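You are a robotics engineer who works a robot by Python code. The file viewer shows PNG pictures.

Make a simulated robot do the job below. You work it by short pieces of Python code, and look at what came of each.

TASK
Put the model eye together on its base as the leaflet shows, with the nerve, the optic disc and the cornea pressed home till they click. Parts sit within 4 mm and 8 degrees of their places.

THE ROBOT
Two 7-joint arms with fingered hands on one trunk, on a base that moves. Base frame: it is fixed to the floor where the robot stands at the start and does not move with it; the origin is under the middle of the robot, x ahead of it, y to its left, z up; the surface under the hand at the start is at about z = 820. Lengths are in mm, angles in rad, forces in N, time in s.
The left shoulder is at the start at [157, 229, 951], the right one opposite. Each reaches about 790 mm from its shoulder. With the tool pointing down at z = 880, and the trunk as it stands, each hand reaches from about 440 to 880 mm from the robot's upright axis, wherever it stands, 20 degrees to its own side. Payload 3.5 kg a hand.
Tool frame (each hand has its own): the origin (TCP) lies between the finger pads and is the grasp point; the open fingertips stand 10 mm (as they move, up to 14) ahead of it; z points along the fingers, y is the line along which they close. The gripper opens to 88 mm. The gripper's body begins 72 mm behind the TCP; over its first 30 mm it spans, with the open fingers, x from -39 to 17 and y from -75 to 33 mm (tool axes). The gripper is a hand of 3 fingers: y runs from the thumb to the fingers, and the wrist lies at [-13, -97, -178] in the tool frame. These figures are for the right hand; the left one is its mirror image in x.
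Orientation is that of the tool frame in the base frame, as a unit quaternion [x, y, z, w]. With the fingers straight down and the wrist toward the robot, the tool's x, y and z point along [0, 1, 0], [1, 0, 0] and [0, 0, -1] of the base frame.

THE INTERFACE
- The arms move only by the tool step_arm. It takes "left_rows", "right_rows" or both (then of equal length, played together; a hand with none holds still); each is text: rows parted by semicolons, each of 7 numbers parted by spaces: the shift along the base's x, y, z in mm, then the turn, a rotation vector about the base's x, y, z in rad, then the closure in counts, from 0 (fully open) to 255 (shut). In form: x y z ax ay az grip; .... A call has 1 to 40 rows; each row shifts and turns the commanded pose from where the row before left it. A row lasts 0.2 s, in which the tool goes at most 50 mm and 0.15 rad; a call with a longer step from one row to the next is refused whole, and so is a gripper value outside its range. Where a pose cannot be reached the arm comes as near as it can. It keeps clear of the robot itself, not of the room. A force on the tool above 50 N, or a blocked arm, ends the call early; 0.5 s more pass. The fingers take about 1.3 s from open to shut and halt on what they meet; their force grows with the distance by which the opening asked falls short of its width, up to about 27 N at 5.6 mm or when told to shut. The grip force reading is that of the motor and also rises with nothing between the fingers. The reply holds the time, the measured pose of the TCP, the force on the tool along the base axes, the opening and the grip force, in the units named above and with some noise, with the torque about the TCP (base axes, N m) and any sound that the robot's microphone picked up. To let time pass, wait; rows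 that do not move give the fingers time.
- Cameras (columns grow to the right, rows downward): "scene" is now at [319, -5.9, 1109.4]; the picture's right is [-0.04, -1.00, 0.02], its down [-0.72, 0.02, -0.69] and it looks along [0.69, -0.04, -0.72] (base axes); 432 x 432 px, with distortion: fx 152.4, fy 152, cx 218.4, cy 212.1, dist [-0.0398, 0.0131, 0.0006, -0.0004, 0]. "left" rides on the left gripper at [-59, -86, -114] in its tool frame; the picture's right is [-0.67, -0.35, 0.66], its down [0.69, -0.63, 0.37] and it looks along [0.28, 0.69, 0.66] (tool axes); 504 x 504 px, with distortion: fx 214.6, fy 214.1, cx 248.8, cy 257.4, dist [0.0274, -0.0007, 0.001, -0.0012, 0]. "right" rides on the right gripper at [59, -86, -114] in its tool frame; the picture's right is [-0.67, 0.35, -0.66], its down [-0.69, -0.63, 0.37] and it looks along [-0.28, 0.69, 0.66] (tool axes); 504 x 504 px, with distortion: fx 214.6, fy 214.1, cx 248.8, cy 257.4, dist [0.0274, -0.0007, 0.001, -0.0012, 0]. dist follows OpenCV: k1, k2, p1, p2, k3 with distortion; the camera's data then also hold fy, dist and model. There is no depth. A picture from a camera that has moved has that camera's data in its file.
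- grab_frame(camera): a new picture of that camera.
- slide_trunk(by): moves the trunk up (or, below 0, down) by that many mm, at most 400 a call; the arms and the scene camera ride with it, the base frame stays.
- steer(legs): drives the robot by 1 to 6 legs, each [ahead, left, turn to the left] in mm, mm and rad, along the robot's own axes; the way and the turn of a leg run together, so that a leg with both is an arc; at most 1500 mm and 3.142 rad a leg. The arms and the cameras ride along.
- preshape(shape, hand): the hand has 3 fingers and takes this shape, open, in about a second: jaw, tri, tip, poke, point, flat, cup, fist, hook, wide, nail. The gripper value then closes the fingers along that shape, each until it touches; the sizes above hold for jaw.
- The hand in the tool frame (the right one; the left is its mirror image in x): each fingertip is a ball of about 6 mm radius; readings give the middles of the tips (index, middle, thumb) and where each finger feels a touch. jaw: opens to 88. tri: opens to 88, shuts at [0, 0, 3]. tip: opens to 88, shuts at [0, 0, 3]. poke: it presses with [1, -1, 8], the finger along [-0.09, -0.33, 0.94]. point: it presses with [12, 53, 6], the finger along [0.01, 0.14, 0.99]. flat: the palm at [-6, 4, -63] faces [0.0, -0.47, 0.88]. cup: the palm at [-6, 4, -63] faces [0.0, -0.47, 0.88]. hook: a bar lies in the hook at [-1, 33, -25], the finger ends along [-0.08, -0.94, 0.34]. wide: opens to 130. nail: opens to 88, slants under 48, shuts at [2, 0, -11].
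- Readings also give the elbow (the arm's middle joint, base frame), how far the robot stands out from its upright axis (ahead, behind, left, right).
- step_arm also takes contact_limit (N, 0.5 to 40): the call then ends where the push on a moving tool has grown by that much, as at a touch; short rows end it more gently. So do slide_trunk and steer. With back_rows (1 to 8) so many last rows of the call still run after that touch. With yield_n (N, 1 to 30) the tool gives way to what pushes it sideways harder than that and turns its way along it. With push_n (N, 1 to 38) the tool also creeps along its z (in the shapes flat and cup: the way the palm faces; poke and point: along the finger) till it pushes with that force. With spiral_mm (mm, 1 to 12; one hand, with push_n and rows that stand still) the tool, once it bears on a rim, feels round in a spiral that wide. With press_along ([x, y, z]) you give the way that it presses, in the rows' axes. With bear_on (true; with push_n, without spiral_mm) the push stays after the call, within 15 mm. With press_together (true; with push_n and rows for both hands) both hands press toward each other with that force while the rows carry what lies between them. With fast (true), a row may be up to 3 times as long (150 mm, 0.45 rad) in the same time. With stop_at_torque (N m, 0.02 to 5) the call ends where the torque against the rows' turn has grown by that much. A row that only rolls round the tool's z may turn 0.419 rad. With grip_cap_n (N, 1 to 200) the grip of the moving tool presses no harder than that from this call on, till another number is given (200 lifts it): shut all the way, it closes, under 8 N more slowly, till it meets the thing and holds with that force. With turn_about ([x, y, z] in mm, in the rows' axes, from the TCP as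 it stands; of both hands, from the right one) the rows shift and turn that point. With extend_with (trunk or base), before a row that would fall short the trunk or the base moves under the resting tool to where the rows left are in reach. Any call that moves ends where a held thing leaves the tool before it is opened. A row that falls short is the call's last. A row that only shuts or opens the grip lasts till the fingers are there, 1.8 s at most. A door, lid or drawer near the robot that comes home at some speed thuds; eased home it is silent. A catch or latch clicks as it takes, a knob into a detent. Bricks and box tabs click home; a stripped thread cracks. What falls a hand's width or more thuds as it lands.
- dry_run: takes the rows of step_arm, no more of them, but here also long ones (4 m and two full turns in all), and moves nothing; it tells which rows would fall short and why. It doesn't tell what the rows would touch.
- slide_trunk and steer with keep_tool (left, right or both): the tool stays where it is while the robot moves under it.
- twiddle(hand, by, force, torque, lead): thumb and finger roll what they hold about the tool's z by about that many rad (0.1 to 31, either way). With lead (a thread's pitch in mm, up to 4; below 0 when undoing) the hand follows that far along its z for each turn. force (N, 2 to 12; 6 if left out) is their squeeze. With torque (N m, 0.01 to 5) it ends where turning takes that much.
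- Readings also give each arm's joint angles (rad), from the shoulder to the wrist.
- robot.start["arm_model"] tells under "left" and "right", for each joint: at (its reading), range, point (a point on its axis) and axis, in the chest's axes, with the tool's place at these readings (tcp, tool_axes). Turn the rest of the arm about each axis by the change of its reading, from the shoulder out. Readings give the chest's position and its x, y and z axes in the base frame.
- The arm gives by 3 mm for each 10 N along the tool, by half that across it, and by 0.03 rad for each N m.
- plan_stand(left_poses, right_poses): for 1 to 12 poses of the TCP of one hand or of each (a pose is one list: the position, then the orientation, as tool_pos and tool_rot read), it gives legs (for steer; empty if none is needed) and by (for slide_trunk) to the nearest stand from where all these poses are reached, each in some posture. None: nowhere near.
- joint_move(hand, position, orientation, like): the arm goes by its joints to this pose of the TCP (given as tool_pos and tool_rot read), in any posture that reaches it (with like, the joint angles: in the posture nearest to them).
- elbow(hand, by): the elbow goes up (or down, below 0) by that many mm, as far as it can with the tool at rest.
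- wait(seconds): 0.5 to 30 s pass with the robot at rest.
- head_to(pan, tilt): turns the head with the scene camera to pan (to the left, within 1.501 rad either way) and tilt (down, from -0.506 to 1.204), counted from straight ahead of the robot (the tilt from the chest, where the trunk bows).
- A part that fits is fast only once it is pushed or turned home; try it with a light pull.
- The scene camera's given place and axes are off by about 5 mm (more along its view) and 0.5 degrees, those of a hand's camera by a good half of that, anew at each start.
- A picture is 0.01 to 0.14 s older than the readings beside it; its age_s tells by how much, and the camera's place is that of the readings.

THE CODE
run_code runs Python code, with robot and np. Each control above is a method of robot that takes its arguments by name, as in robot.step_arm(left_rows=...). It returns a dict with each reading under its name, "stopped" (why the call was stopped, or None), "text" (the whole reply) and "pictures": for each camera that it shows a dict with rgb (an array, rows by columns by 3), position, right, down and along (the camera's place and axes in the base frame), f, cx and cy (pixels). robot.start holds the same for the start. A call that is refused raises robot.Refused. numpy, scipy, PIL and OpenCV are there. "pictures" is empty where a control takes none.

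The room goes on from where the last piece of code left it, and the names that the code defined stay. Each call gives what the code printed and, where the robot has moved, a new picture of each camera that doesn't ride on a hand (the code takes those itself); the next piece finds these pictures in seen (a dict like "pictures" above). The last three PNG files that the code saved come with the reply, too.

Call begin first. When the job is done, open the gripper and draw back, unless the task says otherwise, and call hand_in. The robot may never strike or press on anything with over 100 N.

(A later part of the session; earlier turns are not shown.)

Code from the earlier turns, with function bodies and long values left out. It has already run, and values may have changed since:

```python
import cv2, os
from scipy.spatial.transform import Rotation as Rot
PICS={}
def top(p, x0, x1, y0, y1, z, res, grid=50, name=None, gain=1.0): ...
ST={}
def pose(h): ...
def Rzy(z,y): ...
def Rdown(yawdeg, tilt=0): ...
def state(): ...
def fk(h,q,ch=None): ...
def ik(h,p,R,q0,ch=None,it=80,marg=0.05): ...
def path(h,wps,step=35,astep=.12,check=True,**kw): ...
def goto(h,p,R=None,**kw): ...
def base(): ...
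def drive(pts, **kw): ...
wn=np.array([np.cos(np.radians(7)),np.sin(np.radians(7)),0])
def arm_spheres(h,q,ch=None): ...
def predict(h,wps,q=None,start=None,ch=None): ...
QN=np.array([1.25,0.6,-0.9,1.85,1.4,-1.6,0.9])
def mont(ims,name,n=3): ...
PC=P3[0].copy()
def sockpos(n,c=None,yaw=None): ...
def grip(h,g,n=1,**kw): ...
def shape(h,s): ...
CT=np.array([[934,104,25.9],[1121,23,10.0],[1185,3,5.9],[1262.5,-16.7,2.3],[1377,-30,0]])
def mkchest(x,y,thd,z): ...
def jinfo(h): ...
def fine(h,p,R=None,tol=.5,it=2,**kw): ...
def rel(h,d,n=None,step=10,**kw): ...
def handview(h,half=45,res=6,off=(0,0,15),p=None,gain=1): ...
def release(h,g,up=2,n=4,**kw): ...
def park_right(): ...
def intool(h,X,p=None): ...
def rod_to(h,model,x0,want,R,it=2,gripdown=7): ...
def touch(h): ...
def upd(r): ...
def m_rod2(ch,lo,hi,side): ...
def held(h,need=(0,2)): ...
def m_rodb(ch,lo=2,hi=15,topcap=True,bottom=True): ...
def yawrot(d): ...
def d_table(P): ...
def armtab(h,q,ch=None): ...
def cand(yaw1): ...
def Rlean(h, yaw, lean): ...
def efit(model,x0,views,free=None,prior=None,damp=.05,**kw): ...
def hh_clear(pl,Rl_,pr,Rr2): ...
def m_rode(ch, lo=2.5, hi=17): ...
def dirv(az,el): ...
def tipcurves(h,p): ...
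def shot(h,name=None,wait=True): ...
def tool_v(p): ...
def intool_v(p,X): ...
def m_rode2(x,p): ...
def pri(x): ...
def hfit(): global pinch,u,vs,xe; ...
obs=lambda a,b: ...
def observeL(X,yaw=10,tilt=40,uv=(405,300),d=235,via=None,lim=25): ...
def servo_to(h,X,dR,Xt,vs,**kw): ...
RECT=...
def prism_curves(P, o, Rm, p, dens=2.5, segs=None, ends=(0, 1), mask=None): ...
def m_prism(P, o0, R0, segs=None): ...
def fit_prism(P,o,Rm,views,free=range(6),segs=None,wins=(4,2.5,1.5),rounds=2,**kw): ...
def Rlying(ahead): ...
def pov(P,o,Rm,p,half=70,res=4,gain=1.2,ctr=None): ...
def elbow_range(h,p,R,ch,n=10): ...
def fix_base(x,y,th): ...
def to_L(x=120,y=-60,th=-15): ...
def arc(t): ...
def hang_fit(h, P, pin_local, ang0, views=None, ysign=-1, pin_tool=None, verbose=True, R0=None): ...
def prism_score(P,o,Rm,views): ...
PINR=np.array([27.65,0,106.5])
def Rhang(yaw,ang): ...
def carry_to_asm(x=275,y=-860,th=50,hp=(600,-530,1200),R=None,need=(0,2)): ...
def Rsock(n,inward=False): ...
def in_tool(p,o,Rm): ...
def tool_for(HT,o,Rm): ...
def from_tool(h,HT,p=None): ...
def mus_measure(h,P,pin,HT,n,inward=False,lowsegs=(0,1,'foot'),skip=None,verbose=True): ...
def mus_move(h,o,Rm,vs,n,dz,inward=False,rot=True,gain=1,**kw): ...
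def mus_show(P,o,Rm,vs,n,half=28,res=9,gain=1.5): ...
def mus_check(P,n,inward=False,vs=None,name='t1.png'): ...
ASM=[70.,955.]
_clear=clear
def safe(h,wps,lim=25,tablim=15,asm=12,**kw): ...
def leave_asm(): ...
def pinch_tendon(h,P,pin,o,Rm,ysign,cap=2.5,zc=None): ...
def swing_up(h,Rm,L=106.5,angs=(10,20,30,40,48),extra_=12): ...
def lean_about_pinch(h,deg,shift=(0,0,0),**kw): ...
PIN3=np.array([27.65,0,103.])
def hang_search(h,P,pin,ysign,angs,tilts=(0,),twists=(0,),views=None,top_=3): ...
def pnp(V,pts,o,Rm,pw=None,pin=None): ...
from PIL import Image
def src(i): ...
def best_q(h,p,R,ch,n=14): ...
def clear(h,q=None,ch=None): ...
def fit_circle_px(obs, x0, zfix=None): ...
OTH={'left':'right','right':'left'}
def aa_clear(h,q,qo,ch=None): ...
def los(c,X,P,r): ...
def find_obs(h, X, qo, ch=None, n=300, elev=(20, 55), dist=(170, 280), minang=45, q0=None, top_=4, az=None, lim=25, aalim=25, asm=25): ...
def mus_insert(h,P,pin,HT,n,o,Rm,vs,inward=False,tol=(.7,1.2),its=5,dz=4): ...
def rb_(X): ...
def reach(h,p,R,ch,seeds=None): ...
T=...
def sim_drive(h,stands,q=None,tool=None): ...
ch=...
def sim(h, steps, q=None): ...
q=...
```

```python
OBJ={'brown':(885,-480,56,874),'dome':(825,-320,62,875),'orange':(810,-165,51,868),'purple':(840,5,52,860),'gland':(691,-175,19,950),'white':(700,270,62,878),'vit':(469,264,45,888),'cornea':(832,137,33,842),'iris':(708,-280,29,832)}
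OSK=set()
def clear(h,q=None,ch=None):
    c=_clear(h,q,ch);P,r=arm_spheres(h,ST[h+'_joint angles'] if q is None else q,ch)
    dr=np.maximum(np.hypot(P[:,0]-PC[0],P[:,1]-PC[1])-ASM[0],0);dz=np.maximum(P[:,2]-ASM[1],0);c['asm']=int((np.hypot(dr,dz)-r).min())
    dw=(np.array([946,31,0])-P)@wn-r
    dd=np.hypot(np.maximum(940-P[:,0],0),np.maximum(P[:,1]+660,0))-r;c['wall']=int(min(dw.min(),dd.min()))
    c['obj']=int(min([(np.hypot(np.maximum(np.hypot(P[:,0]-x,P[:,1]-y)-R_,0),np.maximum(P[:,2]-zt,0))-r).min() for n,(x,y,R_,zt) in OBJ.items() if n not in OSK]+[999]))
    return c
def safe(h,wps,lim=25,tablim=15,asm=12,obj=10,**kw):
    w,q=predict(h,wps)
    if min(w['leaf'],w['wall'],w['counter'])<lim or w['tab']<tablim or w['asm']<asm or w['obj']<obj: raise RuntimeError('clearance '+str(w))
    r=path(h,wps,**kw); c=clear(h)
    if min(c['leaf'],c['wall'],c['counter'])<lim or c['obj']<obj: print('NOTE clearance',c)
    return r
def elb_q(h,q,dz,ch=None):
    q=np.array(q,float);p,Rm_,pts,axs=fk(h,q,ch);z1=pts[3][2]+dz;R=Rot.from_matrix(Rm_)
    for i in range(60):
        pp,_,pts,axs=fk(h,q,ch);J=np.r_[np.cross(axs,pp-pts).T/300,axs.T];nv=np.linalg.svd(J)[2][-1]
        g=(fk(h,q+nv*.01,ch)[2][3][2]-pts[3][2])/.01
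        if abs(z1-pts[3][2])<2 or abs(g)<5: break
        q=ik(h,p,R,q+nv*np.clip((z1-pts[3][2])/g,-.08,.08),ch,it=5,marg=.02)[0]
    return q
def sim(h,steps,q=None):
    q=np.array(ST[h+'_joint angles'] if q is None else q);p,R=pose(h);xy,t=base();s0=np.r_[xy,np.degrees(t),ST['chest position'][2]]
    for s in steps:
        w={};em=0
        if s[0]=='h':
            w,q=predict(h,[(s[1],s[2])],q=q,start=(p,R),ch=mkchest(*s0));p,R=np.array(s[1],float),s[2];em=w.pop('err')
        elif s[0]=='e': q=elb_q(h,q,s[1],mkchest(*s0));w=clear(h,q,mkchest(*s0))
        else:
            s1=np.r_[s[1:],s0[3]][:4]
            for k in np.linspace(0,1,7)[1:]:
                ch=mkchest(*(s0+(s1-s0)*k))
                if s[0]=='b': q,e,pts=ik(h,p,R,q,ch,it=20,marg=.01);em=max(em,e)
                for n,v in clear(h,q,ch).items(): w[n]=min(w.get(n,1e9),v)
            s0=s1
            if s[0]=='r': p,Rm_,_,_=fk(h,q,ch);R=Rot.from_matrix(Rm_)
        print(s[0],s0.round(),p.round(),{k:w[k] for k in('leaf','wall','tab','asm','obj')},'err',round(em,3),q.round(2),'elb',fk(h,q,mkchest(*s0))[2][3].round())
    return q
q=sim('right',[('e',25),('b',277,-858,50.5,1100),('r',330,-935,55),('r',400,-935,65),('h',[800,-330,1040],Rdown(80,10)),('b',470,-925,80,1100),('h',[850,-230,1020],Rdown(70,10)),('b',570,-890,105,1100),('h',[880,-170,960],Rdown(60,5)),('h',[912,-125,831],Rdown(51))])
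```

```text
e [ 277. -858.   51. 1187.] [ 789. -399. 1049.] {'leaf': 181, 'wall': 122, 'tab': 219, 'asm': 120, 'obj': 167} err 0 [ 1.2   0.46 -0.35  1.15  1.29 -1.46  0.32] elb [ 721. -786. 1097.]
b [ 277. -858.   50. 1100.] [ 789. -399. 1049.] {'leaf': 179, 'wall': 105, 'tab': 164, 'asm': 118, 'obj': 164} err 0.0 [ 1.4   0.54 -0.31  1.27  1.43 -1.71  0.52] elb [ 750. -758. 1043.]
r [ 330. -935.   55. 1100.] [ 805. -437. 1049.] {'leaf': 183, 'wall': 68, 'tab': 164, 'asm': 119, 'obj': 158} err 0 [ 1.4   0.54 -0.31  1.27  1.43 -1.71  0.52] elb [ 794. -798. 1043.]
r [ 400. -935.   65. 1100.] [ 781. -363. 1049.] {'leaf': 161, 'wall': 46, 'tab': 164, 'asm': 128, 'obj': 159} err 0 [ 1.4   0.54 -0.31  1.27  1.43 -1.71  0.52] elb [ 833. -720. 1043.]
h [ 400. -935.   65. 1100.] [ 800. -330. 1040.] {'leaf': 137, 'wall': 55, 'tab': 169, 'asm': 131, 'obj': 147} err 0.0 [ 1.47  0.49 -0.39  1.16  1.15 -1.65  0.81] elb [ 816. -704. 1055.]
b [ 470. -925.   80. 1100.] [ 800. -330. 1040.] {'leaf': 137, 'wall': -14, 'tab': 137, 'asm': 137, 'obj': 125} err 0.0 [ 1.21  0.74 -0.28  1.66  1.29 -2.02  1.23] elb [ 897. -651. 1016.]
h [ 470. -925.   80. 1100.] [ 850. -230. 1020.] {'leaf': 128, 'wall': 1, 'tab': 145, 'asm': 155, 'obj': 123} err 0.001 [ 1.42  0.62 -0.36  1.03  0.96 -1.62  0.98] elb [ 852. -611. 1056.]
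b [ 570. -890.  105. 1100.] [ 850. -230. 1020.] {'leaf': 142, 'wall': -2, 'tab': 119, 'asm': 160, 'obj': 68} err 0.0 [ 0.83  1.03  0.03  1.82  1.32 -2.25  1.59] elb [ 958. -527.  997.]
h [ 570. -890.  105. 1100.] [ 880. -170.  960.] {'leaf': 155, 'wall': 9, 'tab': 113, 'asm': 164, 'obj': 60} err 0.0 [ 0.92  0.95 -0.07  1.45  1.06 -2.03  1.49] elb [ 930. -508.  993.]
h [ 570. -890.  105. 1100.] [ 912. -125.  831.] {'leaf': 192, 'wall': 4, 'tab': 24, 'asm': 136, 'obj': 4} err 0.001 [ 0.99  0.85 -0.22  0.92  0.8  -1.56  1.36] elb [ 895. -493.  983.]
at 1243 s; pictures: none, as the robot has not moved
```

```python
steps=[('e',10),('b',277,-858,50.5,1100),('r',330,-935,55),('r',400,-930,67),('h',[810,-260,1030],Rdown(72,10)),('b',450,-920,75,1100),('h',[840,-195,1010],Rdown(68,10)),('b',490,-910,85,1100),('h',[860,-150,990],Rdown(62,10)),('b',530,-895,95,1100),('h',[875,-130,960],Rdown(58,8)),('b',560,-885,102,1100),('h',[912,-125,831],Rdown(51))]
q=sim('right',steps)
```

```text
e [ 277. -858.   51. 1187.] [ 789. -399. 1049.] {'leaf': 181, 'wall': 132, 'tab': 203, 'asm': 120, 'obj': 167} err 0 [ 1.17  0.35 -0.16  1.15  1.18 -1.57  0.27] elb [ 701. -772. 1082.]
b [ 277. -858.   50. 1100.] [ 789. -399. 1049.] {'leaf': 179, 'wall': 122, 'tab': 146, 'asm': 118, 'obj': 164} err 0.0 [ 1.38  0.41 -0.12  1.27  1.32 -1.84  0.49] elb [ 729. -739. 1025.]
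r [ 330. -935.   55. 1100.] [ 805. -437. 1049.] {'leaf': 183, 'wall': 86, 'tab': 146, 'asm': 119, 'obj': 158} err 0 [ 1.38  0.41 -0.12  1.27  1.32 -1.84  0.49] elb [ 771. -781. 1025.]
r [ 400. -930.   67. 1100.] [ 761. -345. 1049.] {'leaf': 141, 'wall': 78, 'tab': 146, 'asm': 121, 'obj': 146} err 0 [ 1.38  0.41 -0.12  1.27  1.32 -1.84  0.49] elb [ 799. -688. 1025.]
h [ 400. -930.   67. 1100.] [ 810. -260. 1030.] {'leaf': 107, 'wall': 91, 'tab': 159, 'asm': 129, 'obj': 131} err 0.001 [ 1.64  0.32 -0.25  0.65  0.8  -1.41  0.67] elb [ 754. -654. 1094.]
b [ 450. -920.   75. 1100.] [ 810. -260. 1030.] {'leaf': 107, 'wall': 77, 'tab': 152, 'asm': 115, 'obj': 130} err 0.0 [ 1.4   0.42 -0.17  1.15  0.85 -1.79  0.95] elb [ 810. -622. 1030.]
h [ 450. -920.   75. 1100.] [ 840. -195. 1010.] {'leaf': 118, 'wall': 90, 'tab': 181, 'asm': 121, 'obj': 118} err 0.001 [ 1.71  0.36 -0.29  0.36  0.69 -1.22  0.68] elb [ 766. -598. 1120.]
b [ 490. -910.   85. 1100.] [ 840. -195. 1010.] {'leaf': 132, 'wall': 73, 'tab': 151, 'asm': 117, 'obj': 103} err 0.001 [ 1.34  0.55 -0.15  1.08  0.77 -1.72  1.  ] elb [ 834. -567. 1030.]
h [ 490. -910.   85. 1100.] [ 860. -150.  990.] {'leaf': 141, 'wall': 67, 'tab': 171, 'asm': 116, 'obj': 104} err 0.001 [ 1.55  0.51 -0.26  0.56  0.61 -1.37  0.93] elb [ 802. -547. 1084.]
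b [ 530. -895.   95. 1100.] [ 860. -150.  990.] {'leaf': 150, 'wall': 67, 'tab': 132, 'asm': 114, 'obj': 78} err 0.0 [ 1.22  0.67 -0.08  1.15  0.71 -1.8   1.16] elb [ 856. -516. 1011.]
h [ 530. -895.   95. 1100.] [ 875. -130.  960.] {'leaf': 167, 'wall': 46, 'tab': 146, 'asm': 112, 'obj': 76} err 0.001 [ 1.28  0.66 -0.13  0.92  0.64 -1.65  1.15] elb [ 847. -508. 1024.]
b [ 560. -885.  102. 1100.] [ 875. -130.  960.] {'leaf': 167, 'wall': 46, 'tab': 110, 'asm': 114, 'obj': 56} err 0.0 [ 1.08  0.74  0.01  1.21  0.71 -1.88  1.27] elb [ 873. -488.  989.]
h [ 560. -885.  102. 1100.] [ 912. -125.  831.] {'leaf': 189, 'wall': 4, 'tab': 24, 'asm': 116, 'obj': 0} err 0.001 [ 1.04  0.71 -0.06  0.86  0.62 -1.55  1.25] elb [ 871. -494.  975.]
at 1243 s; pictures: none, as the robot has not moved
```

```python
def do_steps(h,steps,wmin=50,omin=40):
    for s in steps:
        if s[0]=='e': upd(robot.elbow(hand=h,by=float(s[1])))
        elif s[0]=='h': safe(h,[(s[1],s[2])],step=20,astep=.08)
        elif s[0]=='z': upd(robot.slide_trunk(by=float(s[1]-ST['chest position'][2]),keep_tool=h))
        else:
            xy,t=base();pts=[('m',s[1],s[2]),('t',s[3])]
            if abs(np.degrees(t)-s[3])<1: pts=pts[:1]
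            r=drive(pts,**({'keep_tool':h} if s[0]=='b' else {}))
            if r['stopped']: raise RuntimeError('drive stopped')
        state();c=clear(h);co=clear(OTH[h]);print(s[0],ST[h+'_tool_pos'],ST[h+'_joint angles'],'elb',ST[h+'_elbow'],c,'other',min(co.values()))
        if min(c['wall'],c['leaf'])<min(wmin,25) or min(co.values())<40: raise RuntimeError('tight')
do_steps('right',[('e',10),('z',1100),('r',330,-935,55),('r',400,-930,67),('h',[810,-260,1030],Rdown(72,10)),('b',450,-920,75)])
```

```text
e [788.2, -400.2, 1049.5] [1.166, 0.311, -0.108, 1.152, 1.143, -1.6, 0.257] elb [691.5, -764.9, 1078.5] {'leaf': 177, 'wall': 138, 'tab': 200, 'counter': 826, 'asm': 119, 'obj': 169} other 198
z [789.1, -399.5, 1049.9] [1.379, 0.389, -0.061, 1.307, 1.316, -1.925, 0.522] elb [723.5, -734.2, 1017.7] {'leaf': 175, 'wall': 127, 'tab': 140, 'counter': 823, 'asm': 118, 'obj': 170} other 147
base [330.8, -937.9, 0.964] stopped None out [729.0, 262.0, 555.0, 332.0]
r [805.5, -438.8, 1049.1] [1.377, 0.389, -0.063, 1.307, 1.316, -1.923, 0.52] elb [769.5, -773.6, 1017.0] {'leaf': 201, 'wall': 90, 'tab': 139, 'counter': 866, 'asm': 132, 'obj': 163} other 173
base [395.3, -925.2, 1.171] stopped None out [729.0, 264.0, 556.0, 332.0]
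r [762.3, -342.6, 1048.6] [1.377, 0.389, -0.063, 1.307, 1.316, -1.923, 0.52] elb [793.5, -680.6, 1016.6] {'leaf': 139, 'wall': 88, 'tab': 139, 'counter': 759, 'asm': 123, 'obj': 148} other 174
h [810.4, -260.2, 1030.3] [1.599, 0.328, -0.208, 0.775, 0.799, -1.517, 0.714] elb [761.0, -650.7, 1075.3] {'leaf': 105, 'wall': 123, 'tab': 199, 'counter': 712, 'asm': 123, 'obj': 139} other 174
base [451.2, -923.1, 1.314] stopped None out [778.0, 264.0, 555.0, 330.0]
b [810.3, -261.3, 1030.0] [1.388, 0.382, -0.103, 1.206, 0.819, -1.859, 0.951] elb [808.9, -620.5, 1019.4] {'leaf': 105, 'wall': 84, 'tab': 140, 'counter': 713, 'asm': 106, 'obj': 120} other 179
at 1259 s; pictures: scene
```

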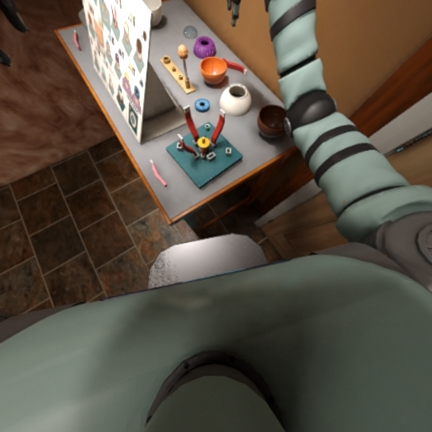

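```python
upd(robot.head_to(pan=-.3,tilt=.6))
a0=shot('right');PICS['m4a']=a0
do_steps('right',[('h',[835,-210,1010],Rdown(68,10)),('b',490,-910,85),('h',[860,-155,990],Rdown(62,10)),('b',530,-895,95),('h',[875,-135,960],Rdown(58,8)),('b',560,-885,102)])
a=shot('right');PICS['m4b']=a
Image.fromarray(np.hstack([cv2.resize(a['rgb'],(700,700)),top(a,830,1005,-230,-55,836,4,grid=25,gain=1.3)])).save('t1.png')
```

```text
h [834.1, -209.2, 1011.5] [1.555, 0.382, -0.194, 0.749, 0.675, -1.494, 0.824] elb [792.1, -603.2, 1068.9] {'leaf': 123, 'wall': 103, 'tab': 189, 'counter': 682, 'asm': 116, 'obj': 120} other 179
base [489.9, -907.9, 1.478] stopped None out [773.0, 263.0, 555.0, 371.0]
b [836.8, -210.8, 1011.1] [1.286, 0.489, -0.033, 1.241, 0.74, -1.874, 1.026] elb [831.2, -567.2, 1005.6] {'leaf': 126, 'wall': 77, 'tab': 124, 'counter': 685, 'asm': 101, 'obj': 79} other 210
h [860.9, -154.4, 987.3] [1.475, 0.492, -0.148, 0.745, 0.571, -1.51, 0.963] elb [816.5, -547.3, 1054.1] {'leaf': 147, 'wall': 69, 'tab': 177, 'counter': 654, 'asm': 107, 'obj': 105} other 211
base [531.3, -890.6, 1.659] stopped None out [747.0, 258.0, 555.0, 433.0]
b [860.5, -155.5, 989.6] [1.185, 0.604, 0.052, 1.239, 0.654, -1.883, 1.122] elb [847.8, -516.5, 991.7] {'leaf': 149, 'wall': 68, 'tab': 112, 'counter': 656, 'asm': 102, 'obj': 58} other 224
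h [873.6, -136.2, 960.0] [1.234, 0.607, 0.005, 1.035, 0.576, -1.745, 1.131] elb [841.2, -508.6, 1005.4] {'leaf': 163, 'wall': 50, 'tab': 125, 'counter': 649, 'asm': 99, 'obj': 71} other 224
base [554.9, -890.6, 1.78] stopped None out [710.0, 250.0, 555.0, 511.0]
b [875.7, -136.2, 961.2] [1.073, 0.661, 0.14, 1.272, 0.623, -1.934, 1.21] elb [858.3, -488.0, 974.3] {'leaf': 164, 'wall': 49, 'tab': 93, 'counter': 650, 'asm': 102, 'obj': 39} other 224
at 1277 s; pictures: scene, t1.png
```

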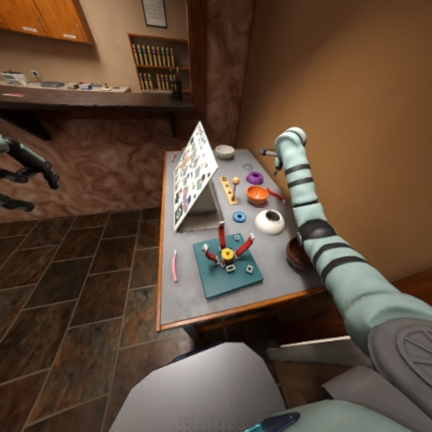

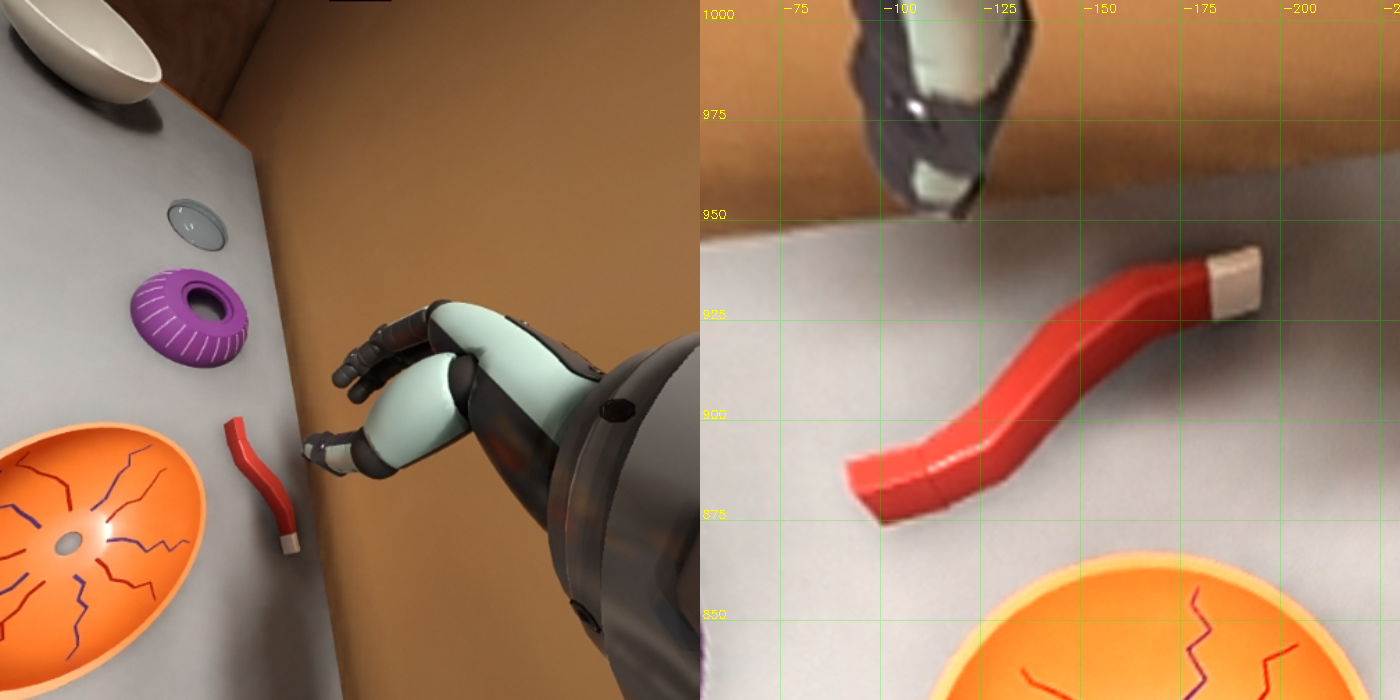

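```python
o4,Rm4=fit_prism(RECT,np.array([885,-92,828.]),Rlying(-76),[a],free=[0,1,5],wins=(10,6,3),rounds=3);print(o4,Rm4[:,2])
BEL=np.array([15.0,0,51.5]);nb=np.array([np.cos(np.radians(33.6)),0,-np.sin(np.radians(33.6))])
X=o4+Rm4@BEL;Rp=Rzy([0,0,-1],Rm4@nb);print(X,np.degrees(np.arctan2(*(Rm4@nb)[[1,0]])))
grip('right',185);print(ST['right_opening'],ST['right_fingertips'])
upd(robot.elbow(hand='right',by=12));jinfo('right')
safe('right',[([X[0]-12,X[1]-3,885],Rp)],lim=8,step=12);jinfo('right')
a=shot('right');o4,Rm4=fit_prism(RECT,o4,Rm4,[a],free=[0,1,5]);print(o4)
Image.fromarray(np.hstack([cv2.resize(a['rgb'],(700,700)),pov(RECT,o4,Rm4,a,res=5)])).save('t1.png')
```

```text
fit [-0.  0.  0.  0.  0.  0.] n 114 med 0.18 sd [0.15 0.14 0.14]
[885.2   -92.799 828.   ] [ 0.261 -0.965  0.   ]
[ 913.133 -138.592  828.   ] 48.74371913240108
25.1 [[5.1, 15.5, 1.5], [-8.8, 16.6, 2.1], [1.5, -14.5, 1.2]]
right pos [874.8, -136.2, 959.6] q [1.065, 0.735, 0.037, 1.272, 0.721, -1.929, 1.286] elb [871.2, -490.7, 980.1] {'leaf': 166, 'wall': 47, 'tab': 101, 'counter': 651, 'asm': 119, 'obj': 47}
right pos [901.4, -142.3, 886.6] q [1.03, 0.703, 0.065, 1.093, 0.674, -1.88, 1.367] elb [871.1, -494.7, 966.0] {'leaf': 211, 'wall': 15, 'tab': 81, 'counter': 649, 'asm': 115, 'obj': 13}
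fit [-0. -0.  0.  0.  0.  0.] n 102 med 0.18 sd [0.14 0.14 0.12]
[884.576 -92.722 828.   ]
at 1282 s; pictures: scene, t1.png
```

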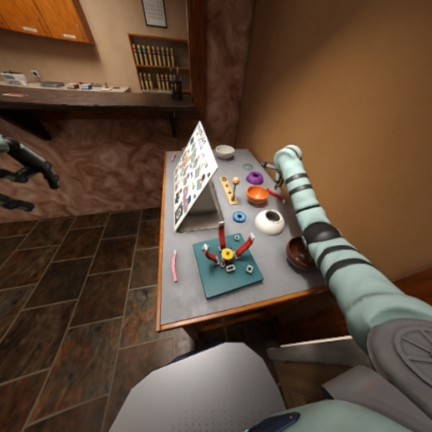

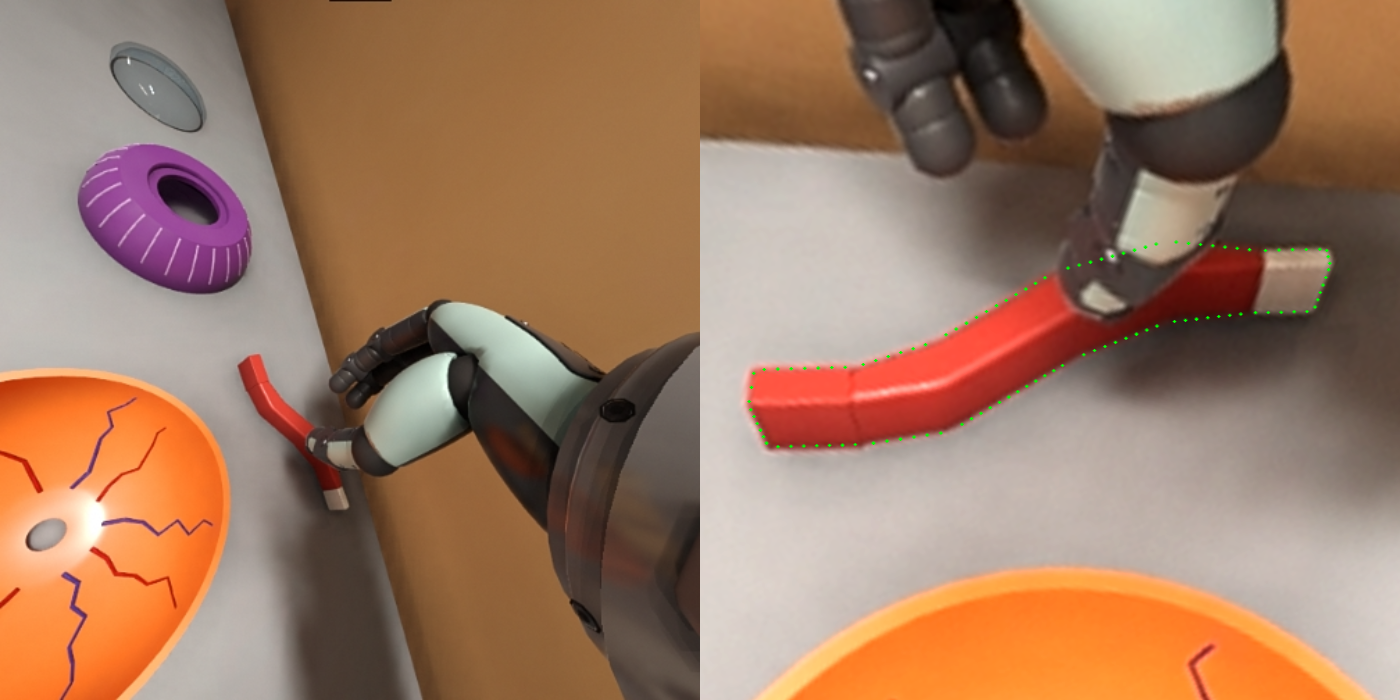

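```python
BEL=np.array([13.9,0,49.8]);X=o4+Rm4@BEL;Rp=Rzy([0,0,-1],Rm4@nb)
r=fine('right',[X[0],X[1],852],Rp,step=6,contact_limit=3);a=shot('right');o4,Rm4=fit_prism(RECT,o4,Rm4,[a],free=[0,1,5]);X=o4+Rm4@BEL;print(intool('right',X))
r=goto('right',np.r_[X[:2],831.5],Rp,step=3,contact_limit=2.5);state();jinfo('right')
grip('right',255,n=3,grip_cap_n=8);touch('right')
rel('right',[0,0,25],step=5);touch('right');i1=handview('right',80,4)
Image.fromarray(i1).save('t1.png')
```

```text
fit [ 0. -0.  0.  0.  0. -0.] n 100 med 0.22 sd [0.13 0.12 0.11]
[-4.024 -2.815 23.998]
right pos [913.1, -139.7, 830.8] q [0.983, 0.702, 0.021, 0.993, 0.616, -1.679, 1.314] elb [876.5, -501.8, 958.5] {'leaf': 205, 'wall': 3, 'tab': 29, 'counter': 657, 'asm': 118, 'obj': 10}
   open 4.5 gf 8.3 F [-0.5, -0.3, 0.0] tips [[5.2, 8.2, 3.8], [-10.1, 8.1, 3.9], [-0.1, -10.7, 2.6]] touch [[4.0, 4.8, 3.5], [-10.7, 3.7, 3.2], [0.1, -6.5, 3.1]]
   open 4.6 gf 7.9 F [0.0, -0.4, -0.4] tips [[5.2, 8.2, 3.8], [-10.1, 8.1, 3.9], [-0.1, -10.7, 2.6]] touch [[5.0, 3.4, 3.9], [-10.8, 4.7, 3.5], [0.1, -7.4, 2.8]]
at 1292 s; pictures: scene, t1.png
```

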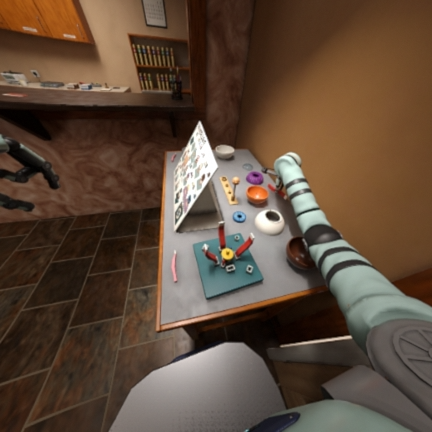

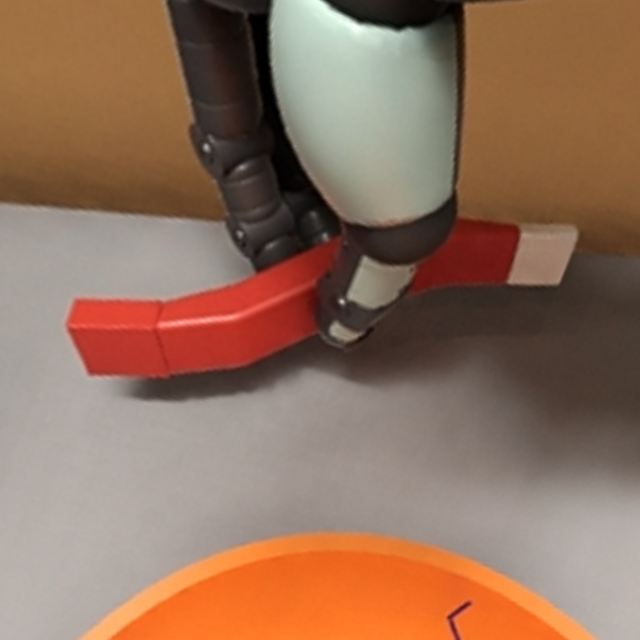

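```python
a=shot('right');pp,RR=tool_v(a);o,Rm=fit_prism(RECT,o4+[0,0,25],Rm4,[a],free=[0,1,5]);HB=in_tool(a,o,Rm);print(HB[0],HB[1].round(2))
safe('right',[([900,-142,900],Rp),([875,-135,960],Rdown(55,3))],lim=0,obj=0,step=12)
do_steps('right',[('b',530,-895,95),('h',[860,-165,990],Rdown(60,3)),('b',490,-910,85),('h',[835,-235,1010],Rdown(62,3)),('b',450,-920,75),('h',[810,-300,1020],Rdown(62,3)),('b',400,-930,67),('h',[800,-420,1020],Rdown(62,3)),('b',330,-915,55),('b',285,-865,50)]);held('right')
```

```text
fit [ 0.  0.  0.  0.  0. -0.] n 97 med 0.13 sd [0.1  0.11 0.12]
[52.017 17.626  3.185] [[-0.58  0.   -0.81]
 [ 0.81 -0.   -0.58]
 [-0.   -1.   -0.  ]]
base [536.4, -899.3, 1.661] stopped None out [760.0, 262.0, 555.0, 447.0]
b [875.1, -134.5, 960.1] [1.316, 0.628, -0.045, 0.901, 0.648, -1.794, 1.197] elb [841.8, -502.1, 1029.6] {'leaf': 168, 'wall': 46, 'tab': 149, 'counter': 642, 'asm': 106, 'obj': 84} other 225
h [860.4, -166.1, 990.8] [1.243, 0.609, 0.058, 1.169, 0.766, -2.042, 1.208] elb [844.1, -503.4, 1008.9] {'leaf': 153, 'wall': 69, 'tab': 128, 'counter': 663, 'asm': 103, 'obj': 74} other 225
base [485.6, -907.6, 1.484] stopped None out [807.0, 262.0, 555.0, 344.0]
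b [857.9, -163.0, 990.2] [1.55, 0.499, -0.115, 0.623, 0.637, -1.609, 0.967] elb [803.0, -539.1, 1081.7] {'leaf': 151, 'wall': 71, 'tab': 189, 'counter': 659, 'asm': 114, 'obj': 115} other 216
h [835.7, -235.4, 1011.0] [1.3, 0.435, 0.073, 1.271, 0.791, -2.176, 1.183] elb [810.3, -558.4, 1004.4] {'leaf': 124, 'wall': 97, 'tab': 124, 'counter': 707, 'asm': 83, 'obj': 80} other 216
base [450.9, -918.9, 1.306] stopped None out [797.0, 248.0, 555.0, 307.0]
b [836.1, -234.8, 1011.7] [1.541, 0.353, -0.089, 0.819, 0.688, -1.768, 0.983] elb [788.5, -603.1, 1061.2] {'leaf': 126, 'wall': 102, 'tab': 185, 'counter': 709, 'asm': 113, 'obj': 127} other 177
h [809.9, -302.2, 1021.1] [1.346, 0.258, 0.052, 1.328, 0.784, -2.238, 1.18] elb [779.2, -614.4, 997.4] {'leaf': 103, 'wall': 110, 'tab': 120, 'counter': 756, 'asm': 78, 'obj': 111} other 177
base [403.8, -933.8, 1.169] stopped None out [779.0, 264.0, 556.0, 302.0]
b [809.9, -300.0, 1019.6] [1.529, 0.257, -0.059, 0.937, 0.719, -1.869, 0.979] elb [751.9, -652.8, 1053.6] {'leaf': 101, 'wall': 130, 'tab': 173, 'counter': 755, 'asm': 105, 'obj': 137} other 172
h [801.6, -420.5, 1020.6] [1.22, 0.208, 0.068, 1.67, 1.082, -2.601, 1.347] elb [756.3, -687.8, 961.7] {'leaf': 158, 'wall': 124, 'tab': 81, 'counter': 863, 'asm': 95, 'obj': 139} other 173
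base [328.9, -910.7, 0.963] stopped None out [715.0, 256.0, 555.0, 301.0]
b [801.7, -420.5, 1020.9] [1.356, 0.237, -0.061, 1.363, 0.993, -2.18, 1.04] elb [732.0, -732.4, 1001.9] {'leaf': 156, 'wall': 136, 'tab': 120, 'counter': 862, 'asm': 95, 'obj': 138} other 156
base [283.9, -868.5, 0.873] stopped None out [715.0, 251.0, 556.0, 303.0]
b [799.8, -420.4, 1020.8] [1.349, 0.251, -0.042, 1.361, 1.038, -2.152, 0.941] elb [707.2, -726.5, 1000.3] {'leaf': 156, 'wall': 152, 'tab': 120, 'counter': 861, 'asm': 96, 'obj': 139} other 140
   open 4.3 gf 8.5 F [0.1, 0.1, -0.8] tips [[5.8, 7.6, 3.6], [-9.3, 8.2, 4.0], [0.9, -11.5, 3.1]] touch [[4.8, 3.5, 3.0], [-9.5, 4.5, 4.2], [0.2, -6.9, 3.1]]
at 1326 s; pictures: scene
```

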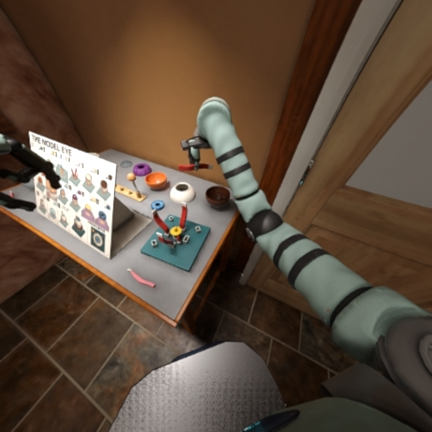

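```python
upd(robot.elbow(hand='right',by=30))
oL=np.array([762,-465,828.]);RL=Rlying(-80);pL,RpL=tool_for(HB,oL,RL);print(pL,RpL.as_matrix().round(2))
safe('right',[([790,-505,1020],RpL)]);jinfo('right')
b=shot('right');PICS['br1']=b
Image.fromarray(np.hstack([top(b,700,980,-620,-340,870,2.5,grid=25,gain=1.3),cv2.resize(b['rgb'],(700,700))])).save('t1.png')
print(predict('right',[(pL,RpL)]))
X=oL+RL@PINR;print(X)
print('left',predict('left',[([600,-560,1150],Rdown(10)),([X[0],X[1],1000],Rdown(10)),([X[0],X[1],831],Rdown(10))]))
pE=sockpos('E')+Rsock('E')@[27.65,0,88]
for st in [(284,-868,50),(250,-850,30),(200,-750,15),(300,-880,35)]:
    ch=mkchest(*st,1120);print(st,'L pick',reach('left',np.r_[X[:2],831],Rdown(10),ch),'L ins',reach('left',pE,Rdown(-79),ch),best_q('left',pE,Rdown(-79),ch))
```

```text
[ 786.737 -514.041  831.1  ] [[-0.71  0.7  -0.  ]
 [ 0.7   0.71  0.  ]
 [ 0.   -0.   -1.  ]]
right pos [792.8, -504.5, 1020.0] q [1.279, 0.6, -0.346, 1.717, 1.567, -2.489, 1.733] elb [773.9, -799.1, 1010.5] {'leaf': 191, 'wall': 110, 'tab': 131, 'counter': 944, 'asm': 93, 'obj': 137}
({'leaf': 186, 'wall': 117, 'tab': 23, 'counter': 948, 'asm': -12, 'obj': -4, 'err': 0.0}, array([ 0.874,  0.531, -0.453,  1.744,  0.974, -1.924,  1.398]))
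[ 807.723 -565.081  828.   ]
left ({'leaf': 117, 'wall': 118, 'tab': 24, 'counter': 689, 'asm': 10, 'obj': 11, 'err': 0.001}, array([ 1.61 , -0.012, -1.2  ,  0.86 ,  1.25 , -1.112,  0.895]))
(284, -868, 50) L pick (118, 0.67) L ins (62, 1.17) (0.48, 54)
(250, -850, 30) L pick (118, 1.14) L ins (45, 1.54) (0.53, 35)
(200, -750, 15) L pick (107, 1.22) L ins (10, 1.77) (0.65, 5)
(300, -880, 35) L pick (118, 1.3) L ins (48, 1.6) (0.46, 44)
at 1328 s; pictures: scene, t1.png
```

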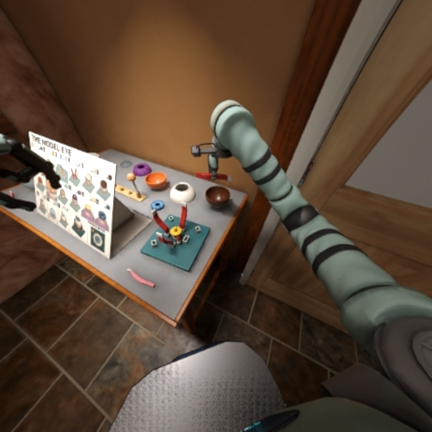

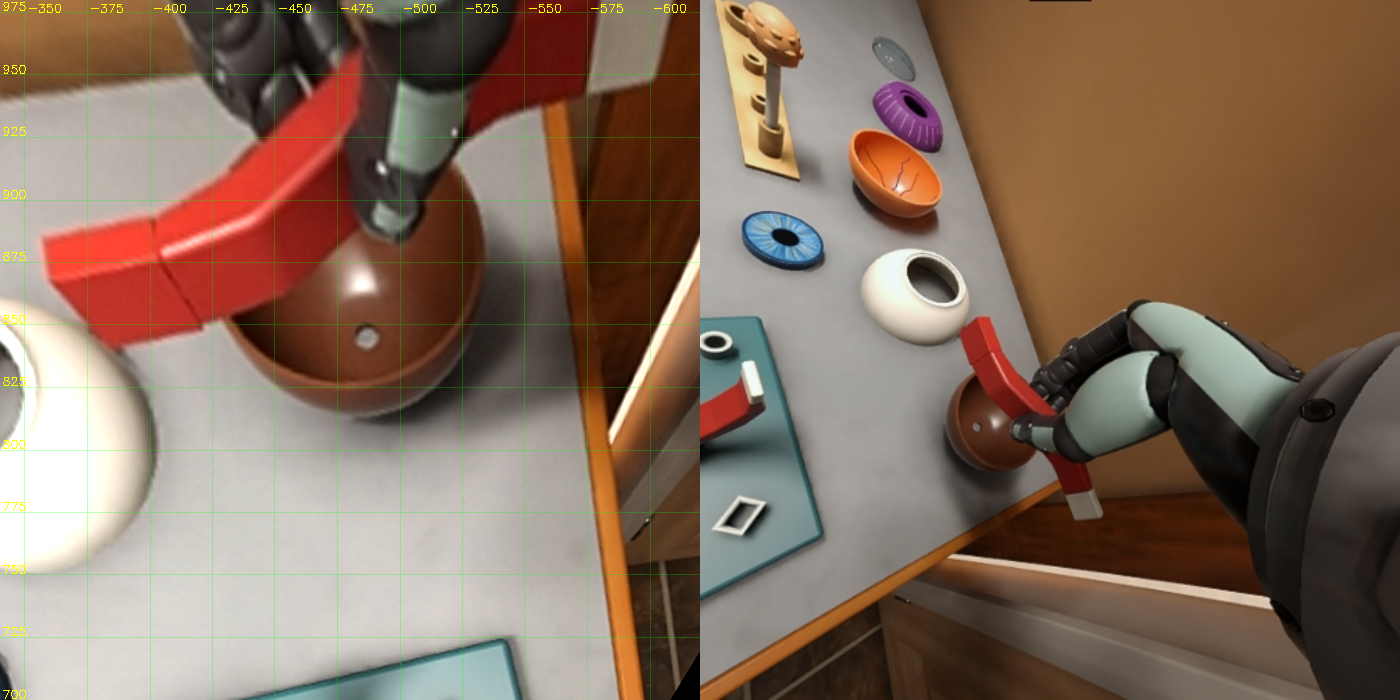

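```python
OBJ['brown']=(876,-480,54,873)
oL=np.array([752,-466,828.]);pL,RpL=tool_for(HB,oL,RL)
safe('right',[(pL+[0,0,150],RpL),(pL+[0,0,14],RpL)],asm=-20,obj=-8,step=15,contact_limit=4);jinfo('right')
r=rel('right',[0,0,-16],step=2,contact_limit=2);state();touch('right');jinfo('right')
release('right',200,up=0,n=4);state();touch('right')
rel('right',[0,0,70],step=10,contact_limit=3)
a=shot('right');o4,Rm4=fit_prism(RECT,oL,RL,[a],free=[0,1,5],wins=(8,4,2));print(o4,Rm4[:,2])
Image.fromarray(pov(RECT,o4,Rm4,a,res=4)).save('t1.png')
```

```text
right pos [775.0, -515.5, 843.8] q [0.906, 0.553, -0.482, 1.798, 1.047, -2.004, 1.491] elb [744.7, -855.8, 911.6] {'leaf': 195, 'wall': 136, 'tab': 32, 'counter': 962, 'asm': -17, 'obj': 2}
STOPPED: stopped in row 8 (right hand): the force on the tool changed by as much as was asked; the commanded pose now lies on the row's line, as far along as the tool got
   open 3.5 gf 7.9 F [1.2, -0.1, 1.0] tips [[4.8, 6.9, 2.3], [-8.6, 8.0, 3.7], [-0.1, -10.4, 3.6]] touch [[4.8, 3.9, 2.8], [-8.9, 4.7, 4.2], [-0.4, -7.3, 2.6]]
right pos [774.0, -516.9, 830.6] q [0.883, 0.553, -0.497, 1.792, 1.009, -1.963, 1.477] elb [742.2, -859.8, 905.8] {'leaf': 194, 'wall': 138, 'tab': 27, 'counter': 965, 'asm': -20, 'obj': 2}
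   open 19.1 gf 0.0 F [0.2, 0.0, 0.6] tips [[4.9, 14.9, 2.8], [-9.6, 15.4, 3.0], [-0.2, -15.7, 2.8]] touch None
fit [-0. -0.  0.  0.  0.  0.] n 114 med 0.23 sd [0.13 0.13 0.11]
[ 747.049 -468.503  828.   ] [ 0.202 -0.979  0.   ]
at 1344 s; pictures: scene, t1.png
```

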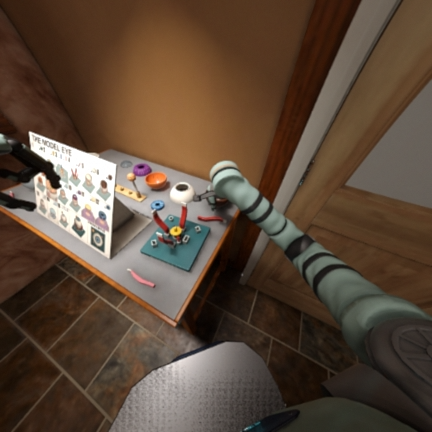

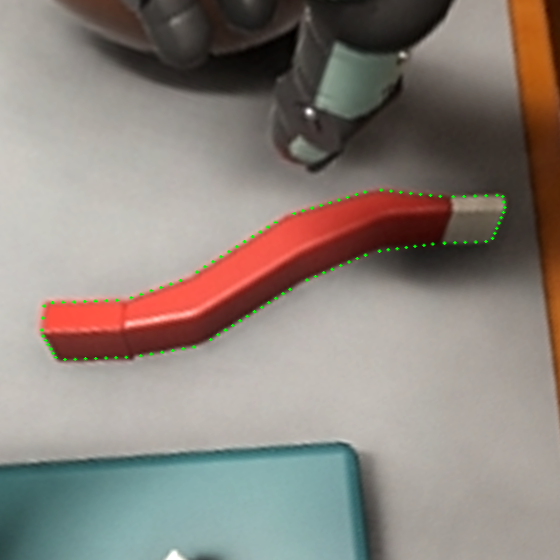

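```python
safe('right',[(pose('right')[0]+[0,0,120],pose('right')[1]),([780,-660,1120],Rdown(80,10))],asm=-20,obj=0)
shape('right','fist');park_right();jinfo('right')
drive([('t',38)]);fix_base(290,-875,38);upd(robot.head_to(pan=0,tilt=.7));jinfo('right')
shape('left','tip');grip('left',205)
X=o4+Rm4@PIN3;Rp=Rzy([0,0,-1],Rm4[:,0])
safe('left',[([620,-560,1150],Rdown(10)),([X[0],X[1],1020],Rp),([X[0],X[1],890],Rp)],asm=5,obj=5);jinfo('left')
a=shot('left');o4,Rm4=fit_prism(RECT,o4,Rm4,[a],free=[0,1,5],wins=(8,4,2));print(o4,Rm4[:,2])
Image.fromarray(pov(RECT,o4,Rm4,a,res=4)).save('t1.png')
```

```text
right pos [713.5, -667.4, 1140.3] q [1.141, 0.995, 0.157, 2.225, 2.316, -2.267, 1.276] elb [822.8, -918.6, 1044.3] {'leaf': 304, 'wall': 62, 'tab': 166, 'counter': 1067, 'asm': 212, 'obj': 315}
base [287.0, -861.6, 0.666] stopped None out [467.0, 247.0, 555.0, 521.0]
base [288.5, -880.4, 0.664] stopped None out [467.0, 246.0, 554.0, 523.0]
right pos [749.2, -773.5, 1140.0] q [1.141, 0.995, 0.157, 2.225, 2.318, -2.267, 1.276] elb [802.8, -1040.4, 1045.2] {'leaf': 417, 'wall': 81, 'tab': 167, 'counter': 1180, 'asm': 282, 'obj': 347}
left pos [794.9, -565.6, 888.8] q [1.543, 0.447, -1.14, 1.414, 1.306, -1.414, 1.265] elb [440.5, -439.8, 1056.9] {'leaf': 80, 'wall': 128, 'tab': 85, 'counter': 805, 'asm': 48, 'obj': 24}
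fit [ 0.01 -0.    0.    0.    0.   -0.01] n 109 med 0.3 sd [0.13 0.21 0.1 ]
[ 747.621 -467.693  828.   ] [ 0.199 -0.98   0.   ]
at 1361 s; pictures: scene, t1.png
```

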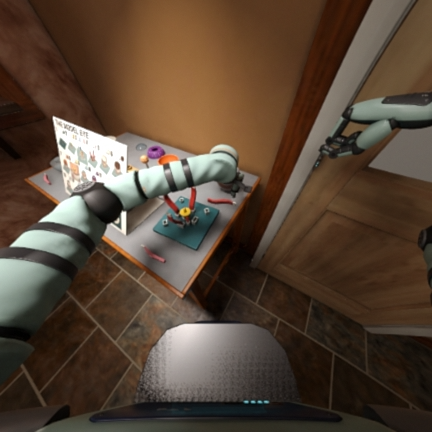

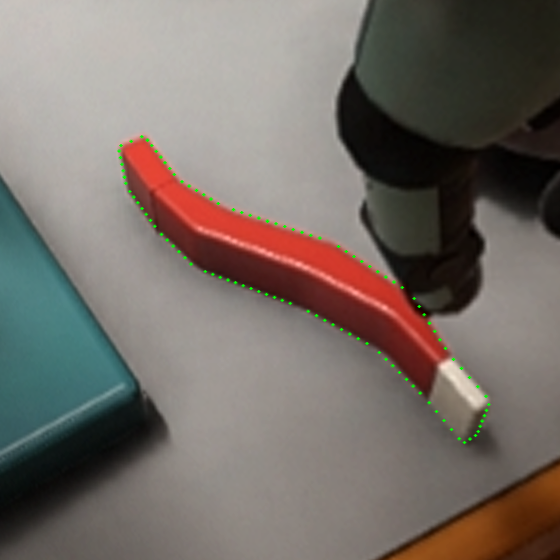

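```python
upd(robot.elbow(hand='left',by=50));jinfo('left')
X=o4+Rm4@PIN3;w,q=predict('left',[([X[0],X[1],831],Rp)]);print(w)
assert w['asm']>8
PIN4=np.array([27.65,0,105.])
o4,Rm4=pinch_tendon('left',RECT,PIN4,o4,Rm4,+1);jinfo('left')
swing_up('left',Rm4);jinfo('left')
o,Rm,vs=hang_fit('left',RECT,PIN4,[25,35,45,55],ysign=1)
Image.fromarray(pov(RECT,o,Rm,vs[0],res=4)).save('t1.png')
```

```text
left pos [794.8, -565.3, 889.3] q [1.714, 0.51, -1.377, 1.428, 1.395, -1.234, 1.321] elb [444.8, -439.9, 1103.0] {'leaf': 83, 'wall': 128, 'tab': 86, 'counter': 801, 'asm': 52, 'obj': 24}
{'leaf': 75, 'wall': 129, 'tab': 24, 'counter': 803, 'asm': 15, 'obj': 13, 'err': 0.0}
fit [ 0. -0.  0.  0.  0. -0.] n 88 med 0.28 sd [0.12 0.15 0.11]
[-2.9   -0.325 21.076]
left pos [796.0, -565.7, 831.7] F [-0.1, 0.0, 0.3] T [0.0, 0.05, 0.0] open 15.9 gf 0.0 tips [[0.6, 14.9, 4.0], [8.8, -2.8, -39.7], [0.3, -15.5, 2.9]]
   open 1.0 gf 2.3 F [-0.3, 0.5, -0.5] tips [[-1.4, 5.1, 3.1], [7.8, -2.8, -41.8], [-0.3, -9.5, 2.1]] touch [[-0.7, 0.3, 3.2], None, [0.3, -3.9, 3.6]]
left pos [796.0, -565.6, 831.6] q [1.609, 0.459, -1.408, 1.379, 1.25, -1.147, 1.319] elb [443.6, -441.6, 1064.1] {'leaf': 77, 'wall': 127, 'tab': 27, 'counter': 805, 'asm': 18, 'obj': 17}
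   open 0.6 gf 2.7 F [0.2, 0.3, 0.0] tips [[-2.2, 5.1, 3.8], [8.3, -3.3, -43.6], [-1.6, -8.6, 2.1]] touch [[-1.6, 0.6, 4.3], None, [-1.0, -4.2, 2.9]]
left pos [788.7, -525.5, 920.1] q [1.73, 0.613, -1.339, 1.436, 1.487, -1.227, 1.206] elb [426.3, -414.7, 1116.1] {'leaf': 71, 'wall': 162, 'tab': 116, 'counter': 779, 'asm': 50, 'obj': 38}
score 41.2 foot dir in tool: about y 47.6, toward y 2.0 pinch local [ 27.967  -0.62  104.061] foot [ 747.268 -455.469  845.756]
at 1374 s; pictures: scene, t1.png
```

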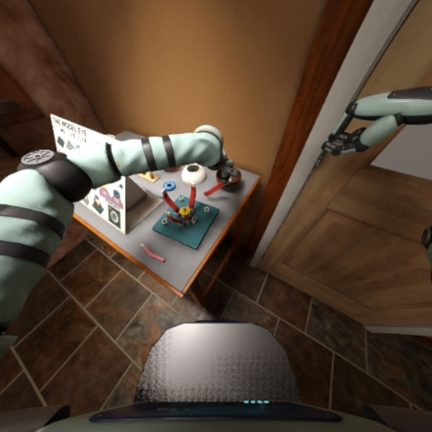

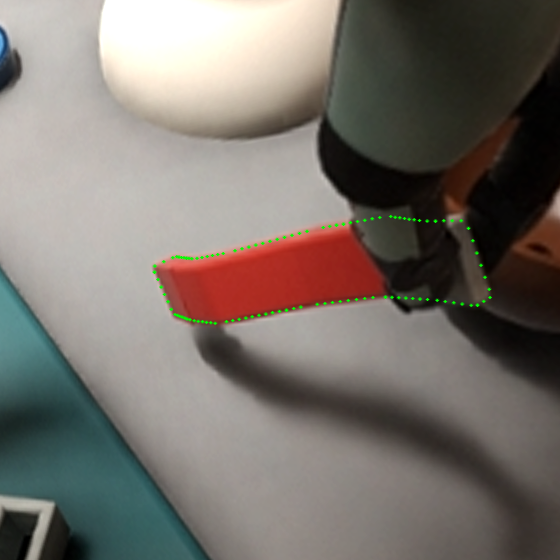

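```python
lean_about_pinch('left',25,(0,0,25));jinfo('left')
lean_about_pinch('left',22,(0,0,10));jinfo('left')
b=shot('right');a=shot('left')
o,Rm,vs=hang_search('left',RECT,PIN4,1,range(-15,36,3),range(-12,13,4),(-10,0,10),views=[a,b],top_=4)
mont([pov(RECT,o,Rm,p,res=4) for p in vs],'t1.png',2)
ch=None
for ang in (0,10,20): print(ang,predict('left',[([700,-560,1120],Rhang(-30,0)),(pE+[0,0,140],Rhang(-79,ang)),(pE,Rhang(-79,ang))]))
```

```text
open 0.0 gf 2.3 F [0.3, 0.4, -1.2] tips [[-1.2, 5.0, 3.5], [8.3, -3.3, -43.6], [-0.1, -9.6, 2.7]] touch [[-1.2, 1.1, 3.8], None, [0.3, -4.3, 3.3]]
left pos [789.4, -526.0, 944.7] q [1.906, 0.471, -1.487, 1.414, 1.45, -1.56, 1.337] elb [462.9, -458.7, 1156.6] {'leaf': 119, 'wall': 145, 'tab': 138, 'counter': 831, 'asm': 51, 'obj': 63}
   open 0.0 gf 2.6 F [-0.4, 1.0, -0.5] tips [[-1.2, 5.0, 3.5], [8.3, -3.3, -43.6], [-0.1, -9.6, 2.7]] touch [[-0.8, 0.8, 4.0], None, [0.7, -4.5, 2.5]]
left pos [788.9, -527.5, 954.8] q [1.991, 0.312, -1.623, 1.342, 1.445, -1.819, 1.389] elb [486.2, -508.4, 1162.8] {'leaf': 156, 'wall': 129, 'tab': 139, 'counter': 880, 'asm': 51, 'obj': 72}
score 18.4 foot dir in tool: about y 11.1, toward y 3.7 pinch local [ 24.394   3.003 109.83 ] foot [ 754.238 -442.533  883.431]
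0 ({'leaf': 40, 'wall': 144, 'tab': 138, 'counter': 725, 'asm': -9, 'obj': 96, 'err': 0.001}, array([ 1.425,  0.791, -0.892,  1.565,  2.497, -1.763, -0.451]))
10 ({'leaf': 30, 'wall': 144, 'tab': 138, 'counter': 747, 'asm': -9, 'obj': 96, 'err': 0.093}, array([ 1.416,  0.662, -0.81 ,  1.398,  2.625, -2.057, -0.245]))
20 ({'leaf': 25, 'wall': 144, 'tab': 136, 'counter': 753, 'asm': -9, 'obj': 96, 'err': 0.242}, array([ 1.446,  0.565, -0.8  ,  1.217,  2.792, -2.296, -0.062]))
at 1381 s; pictures: scene, t1.png
```

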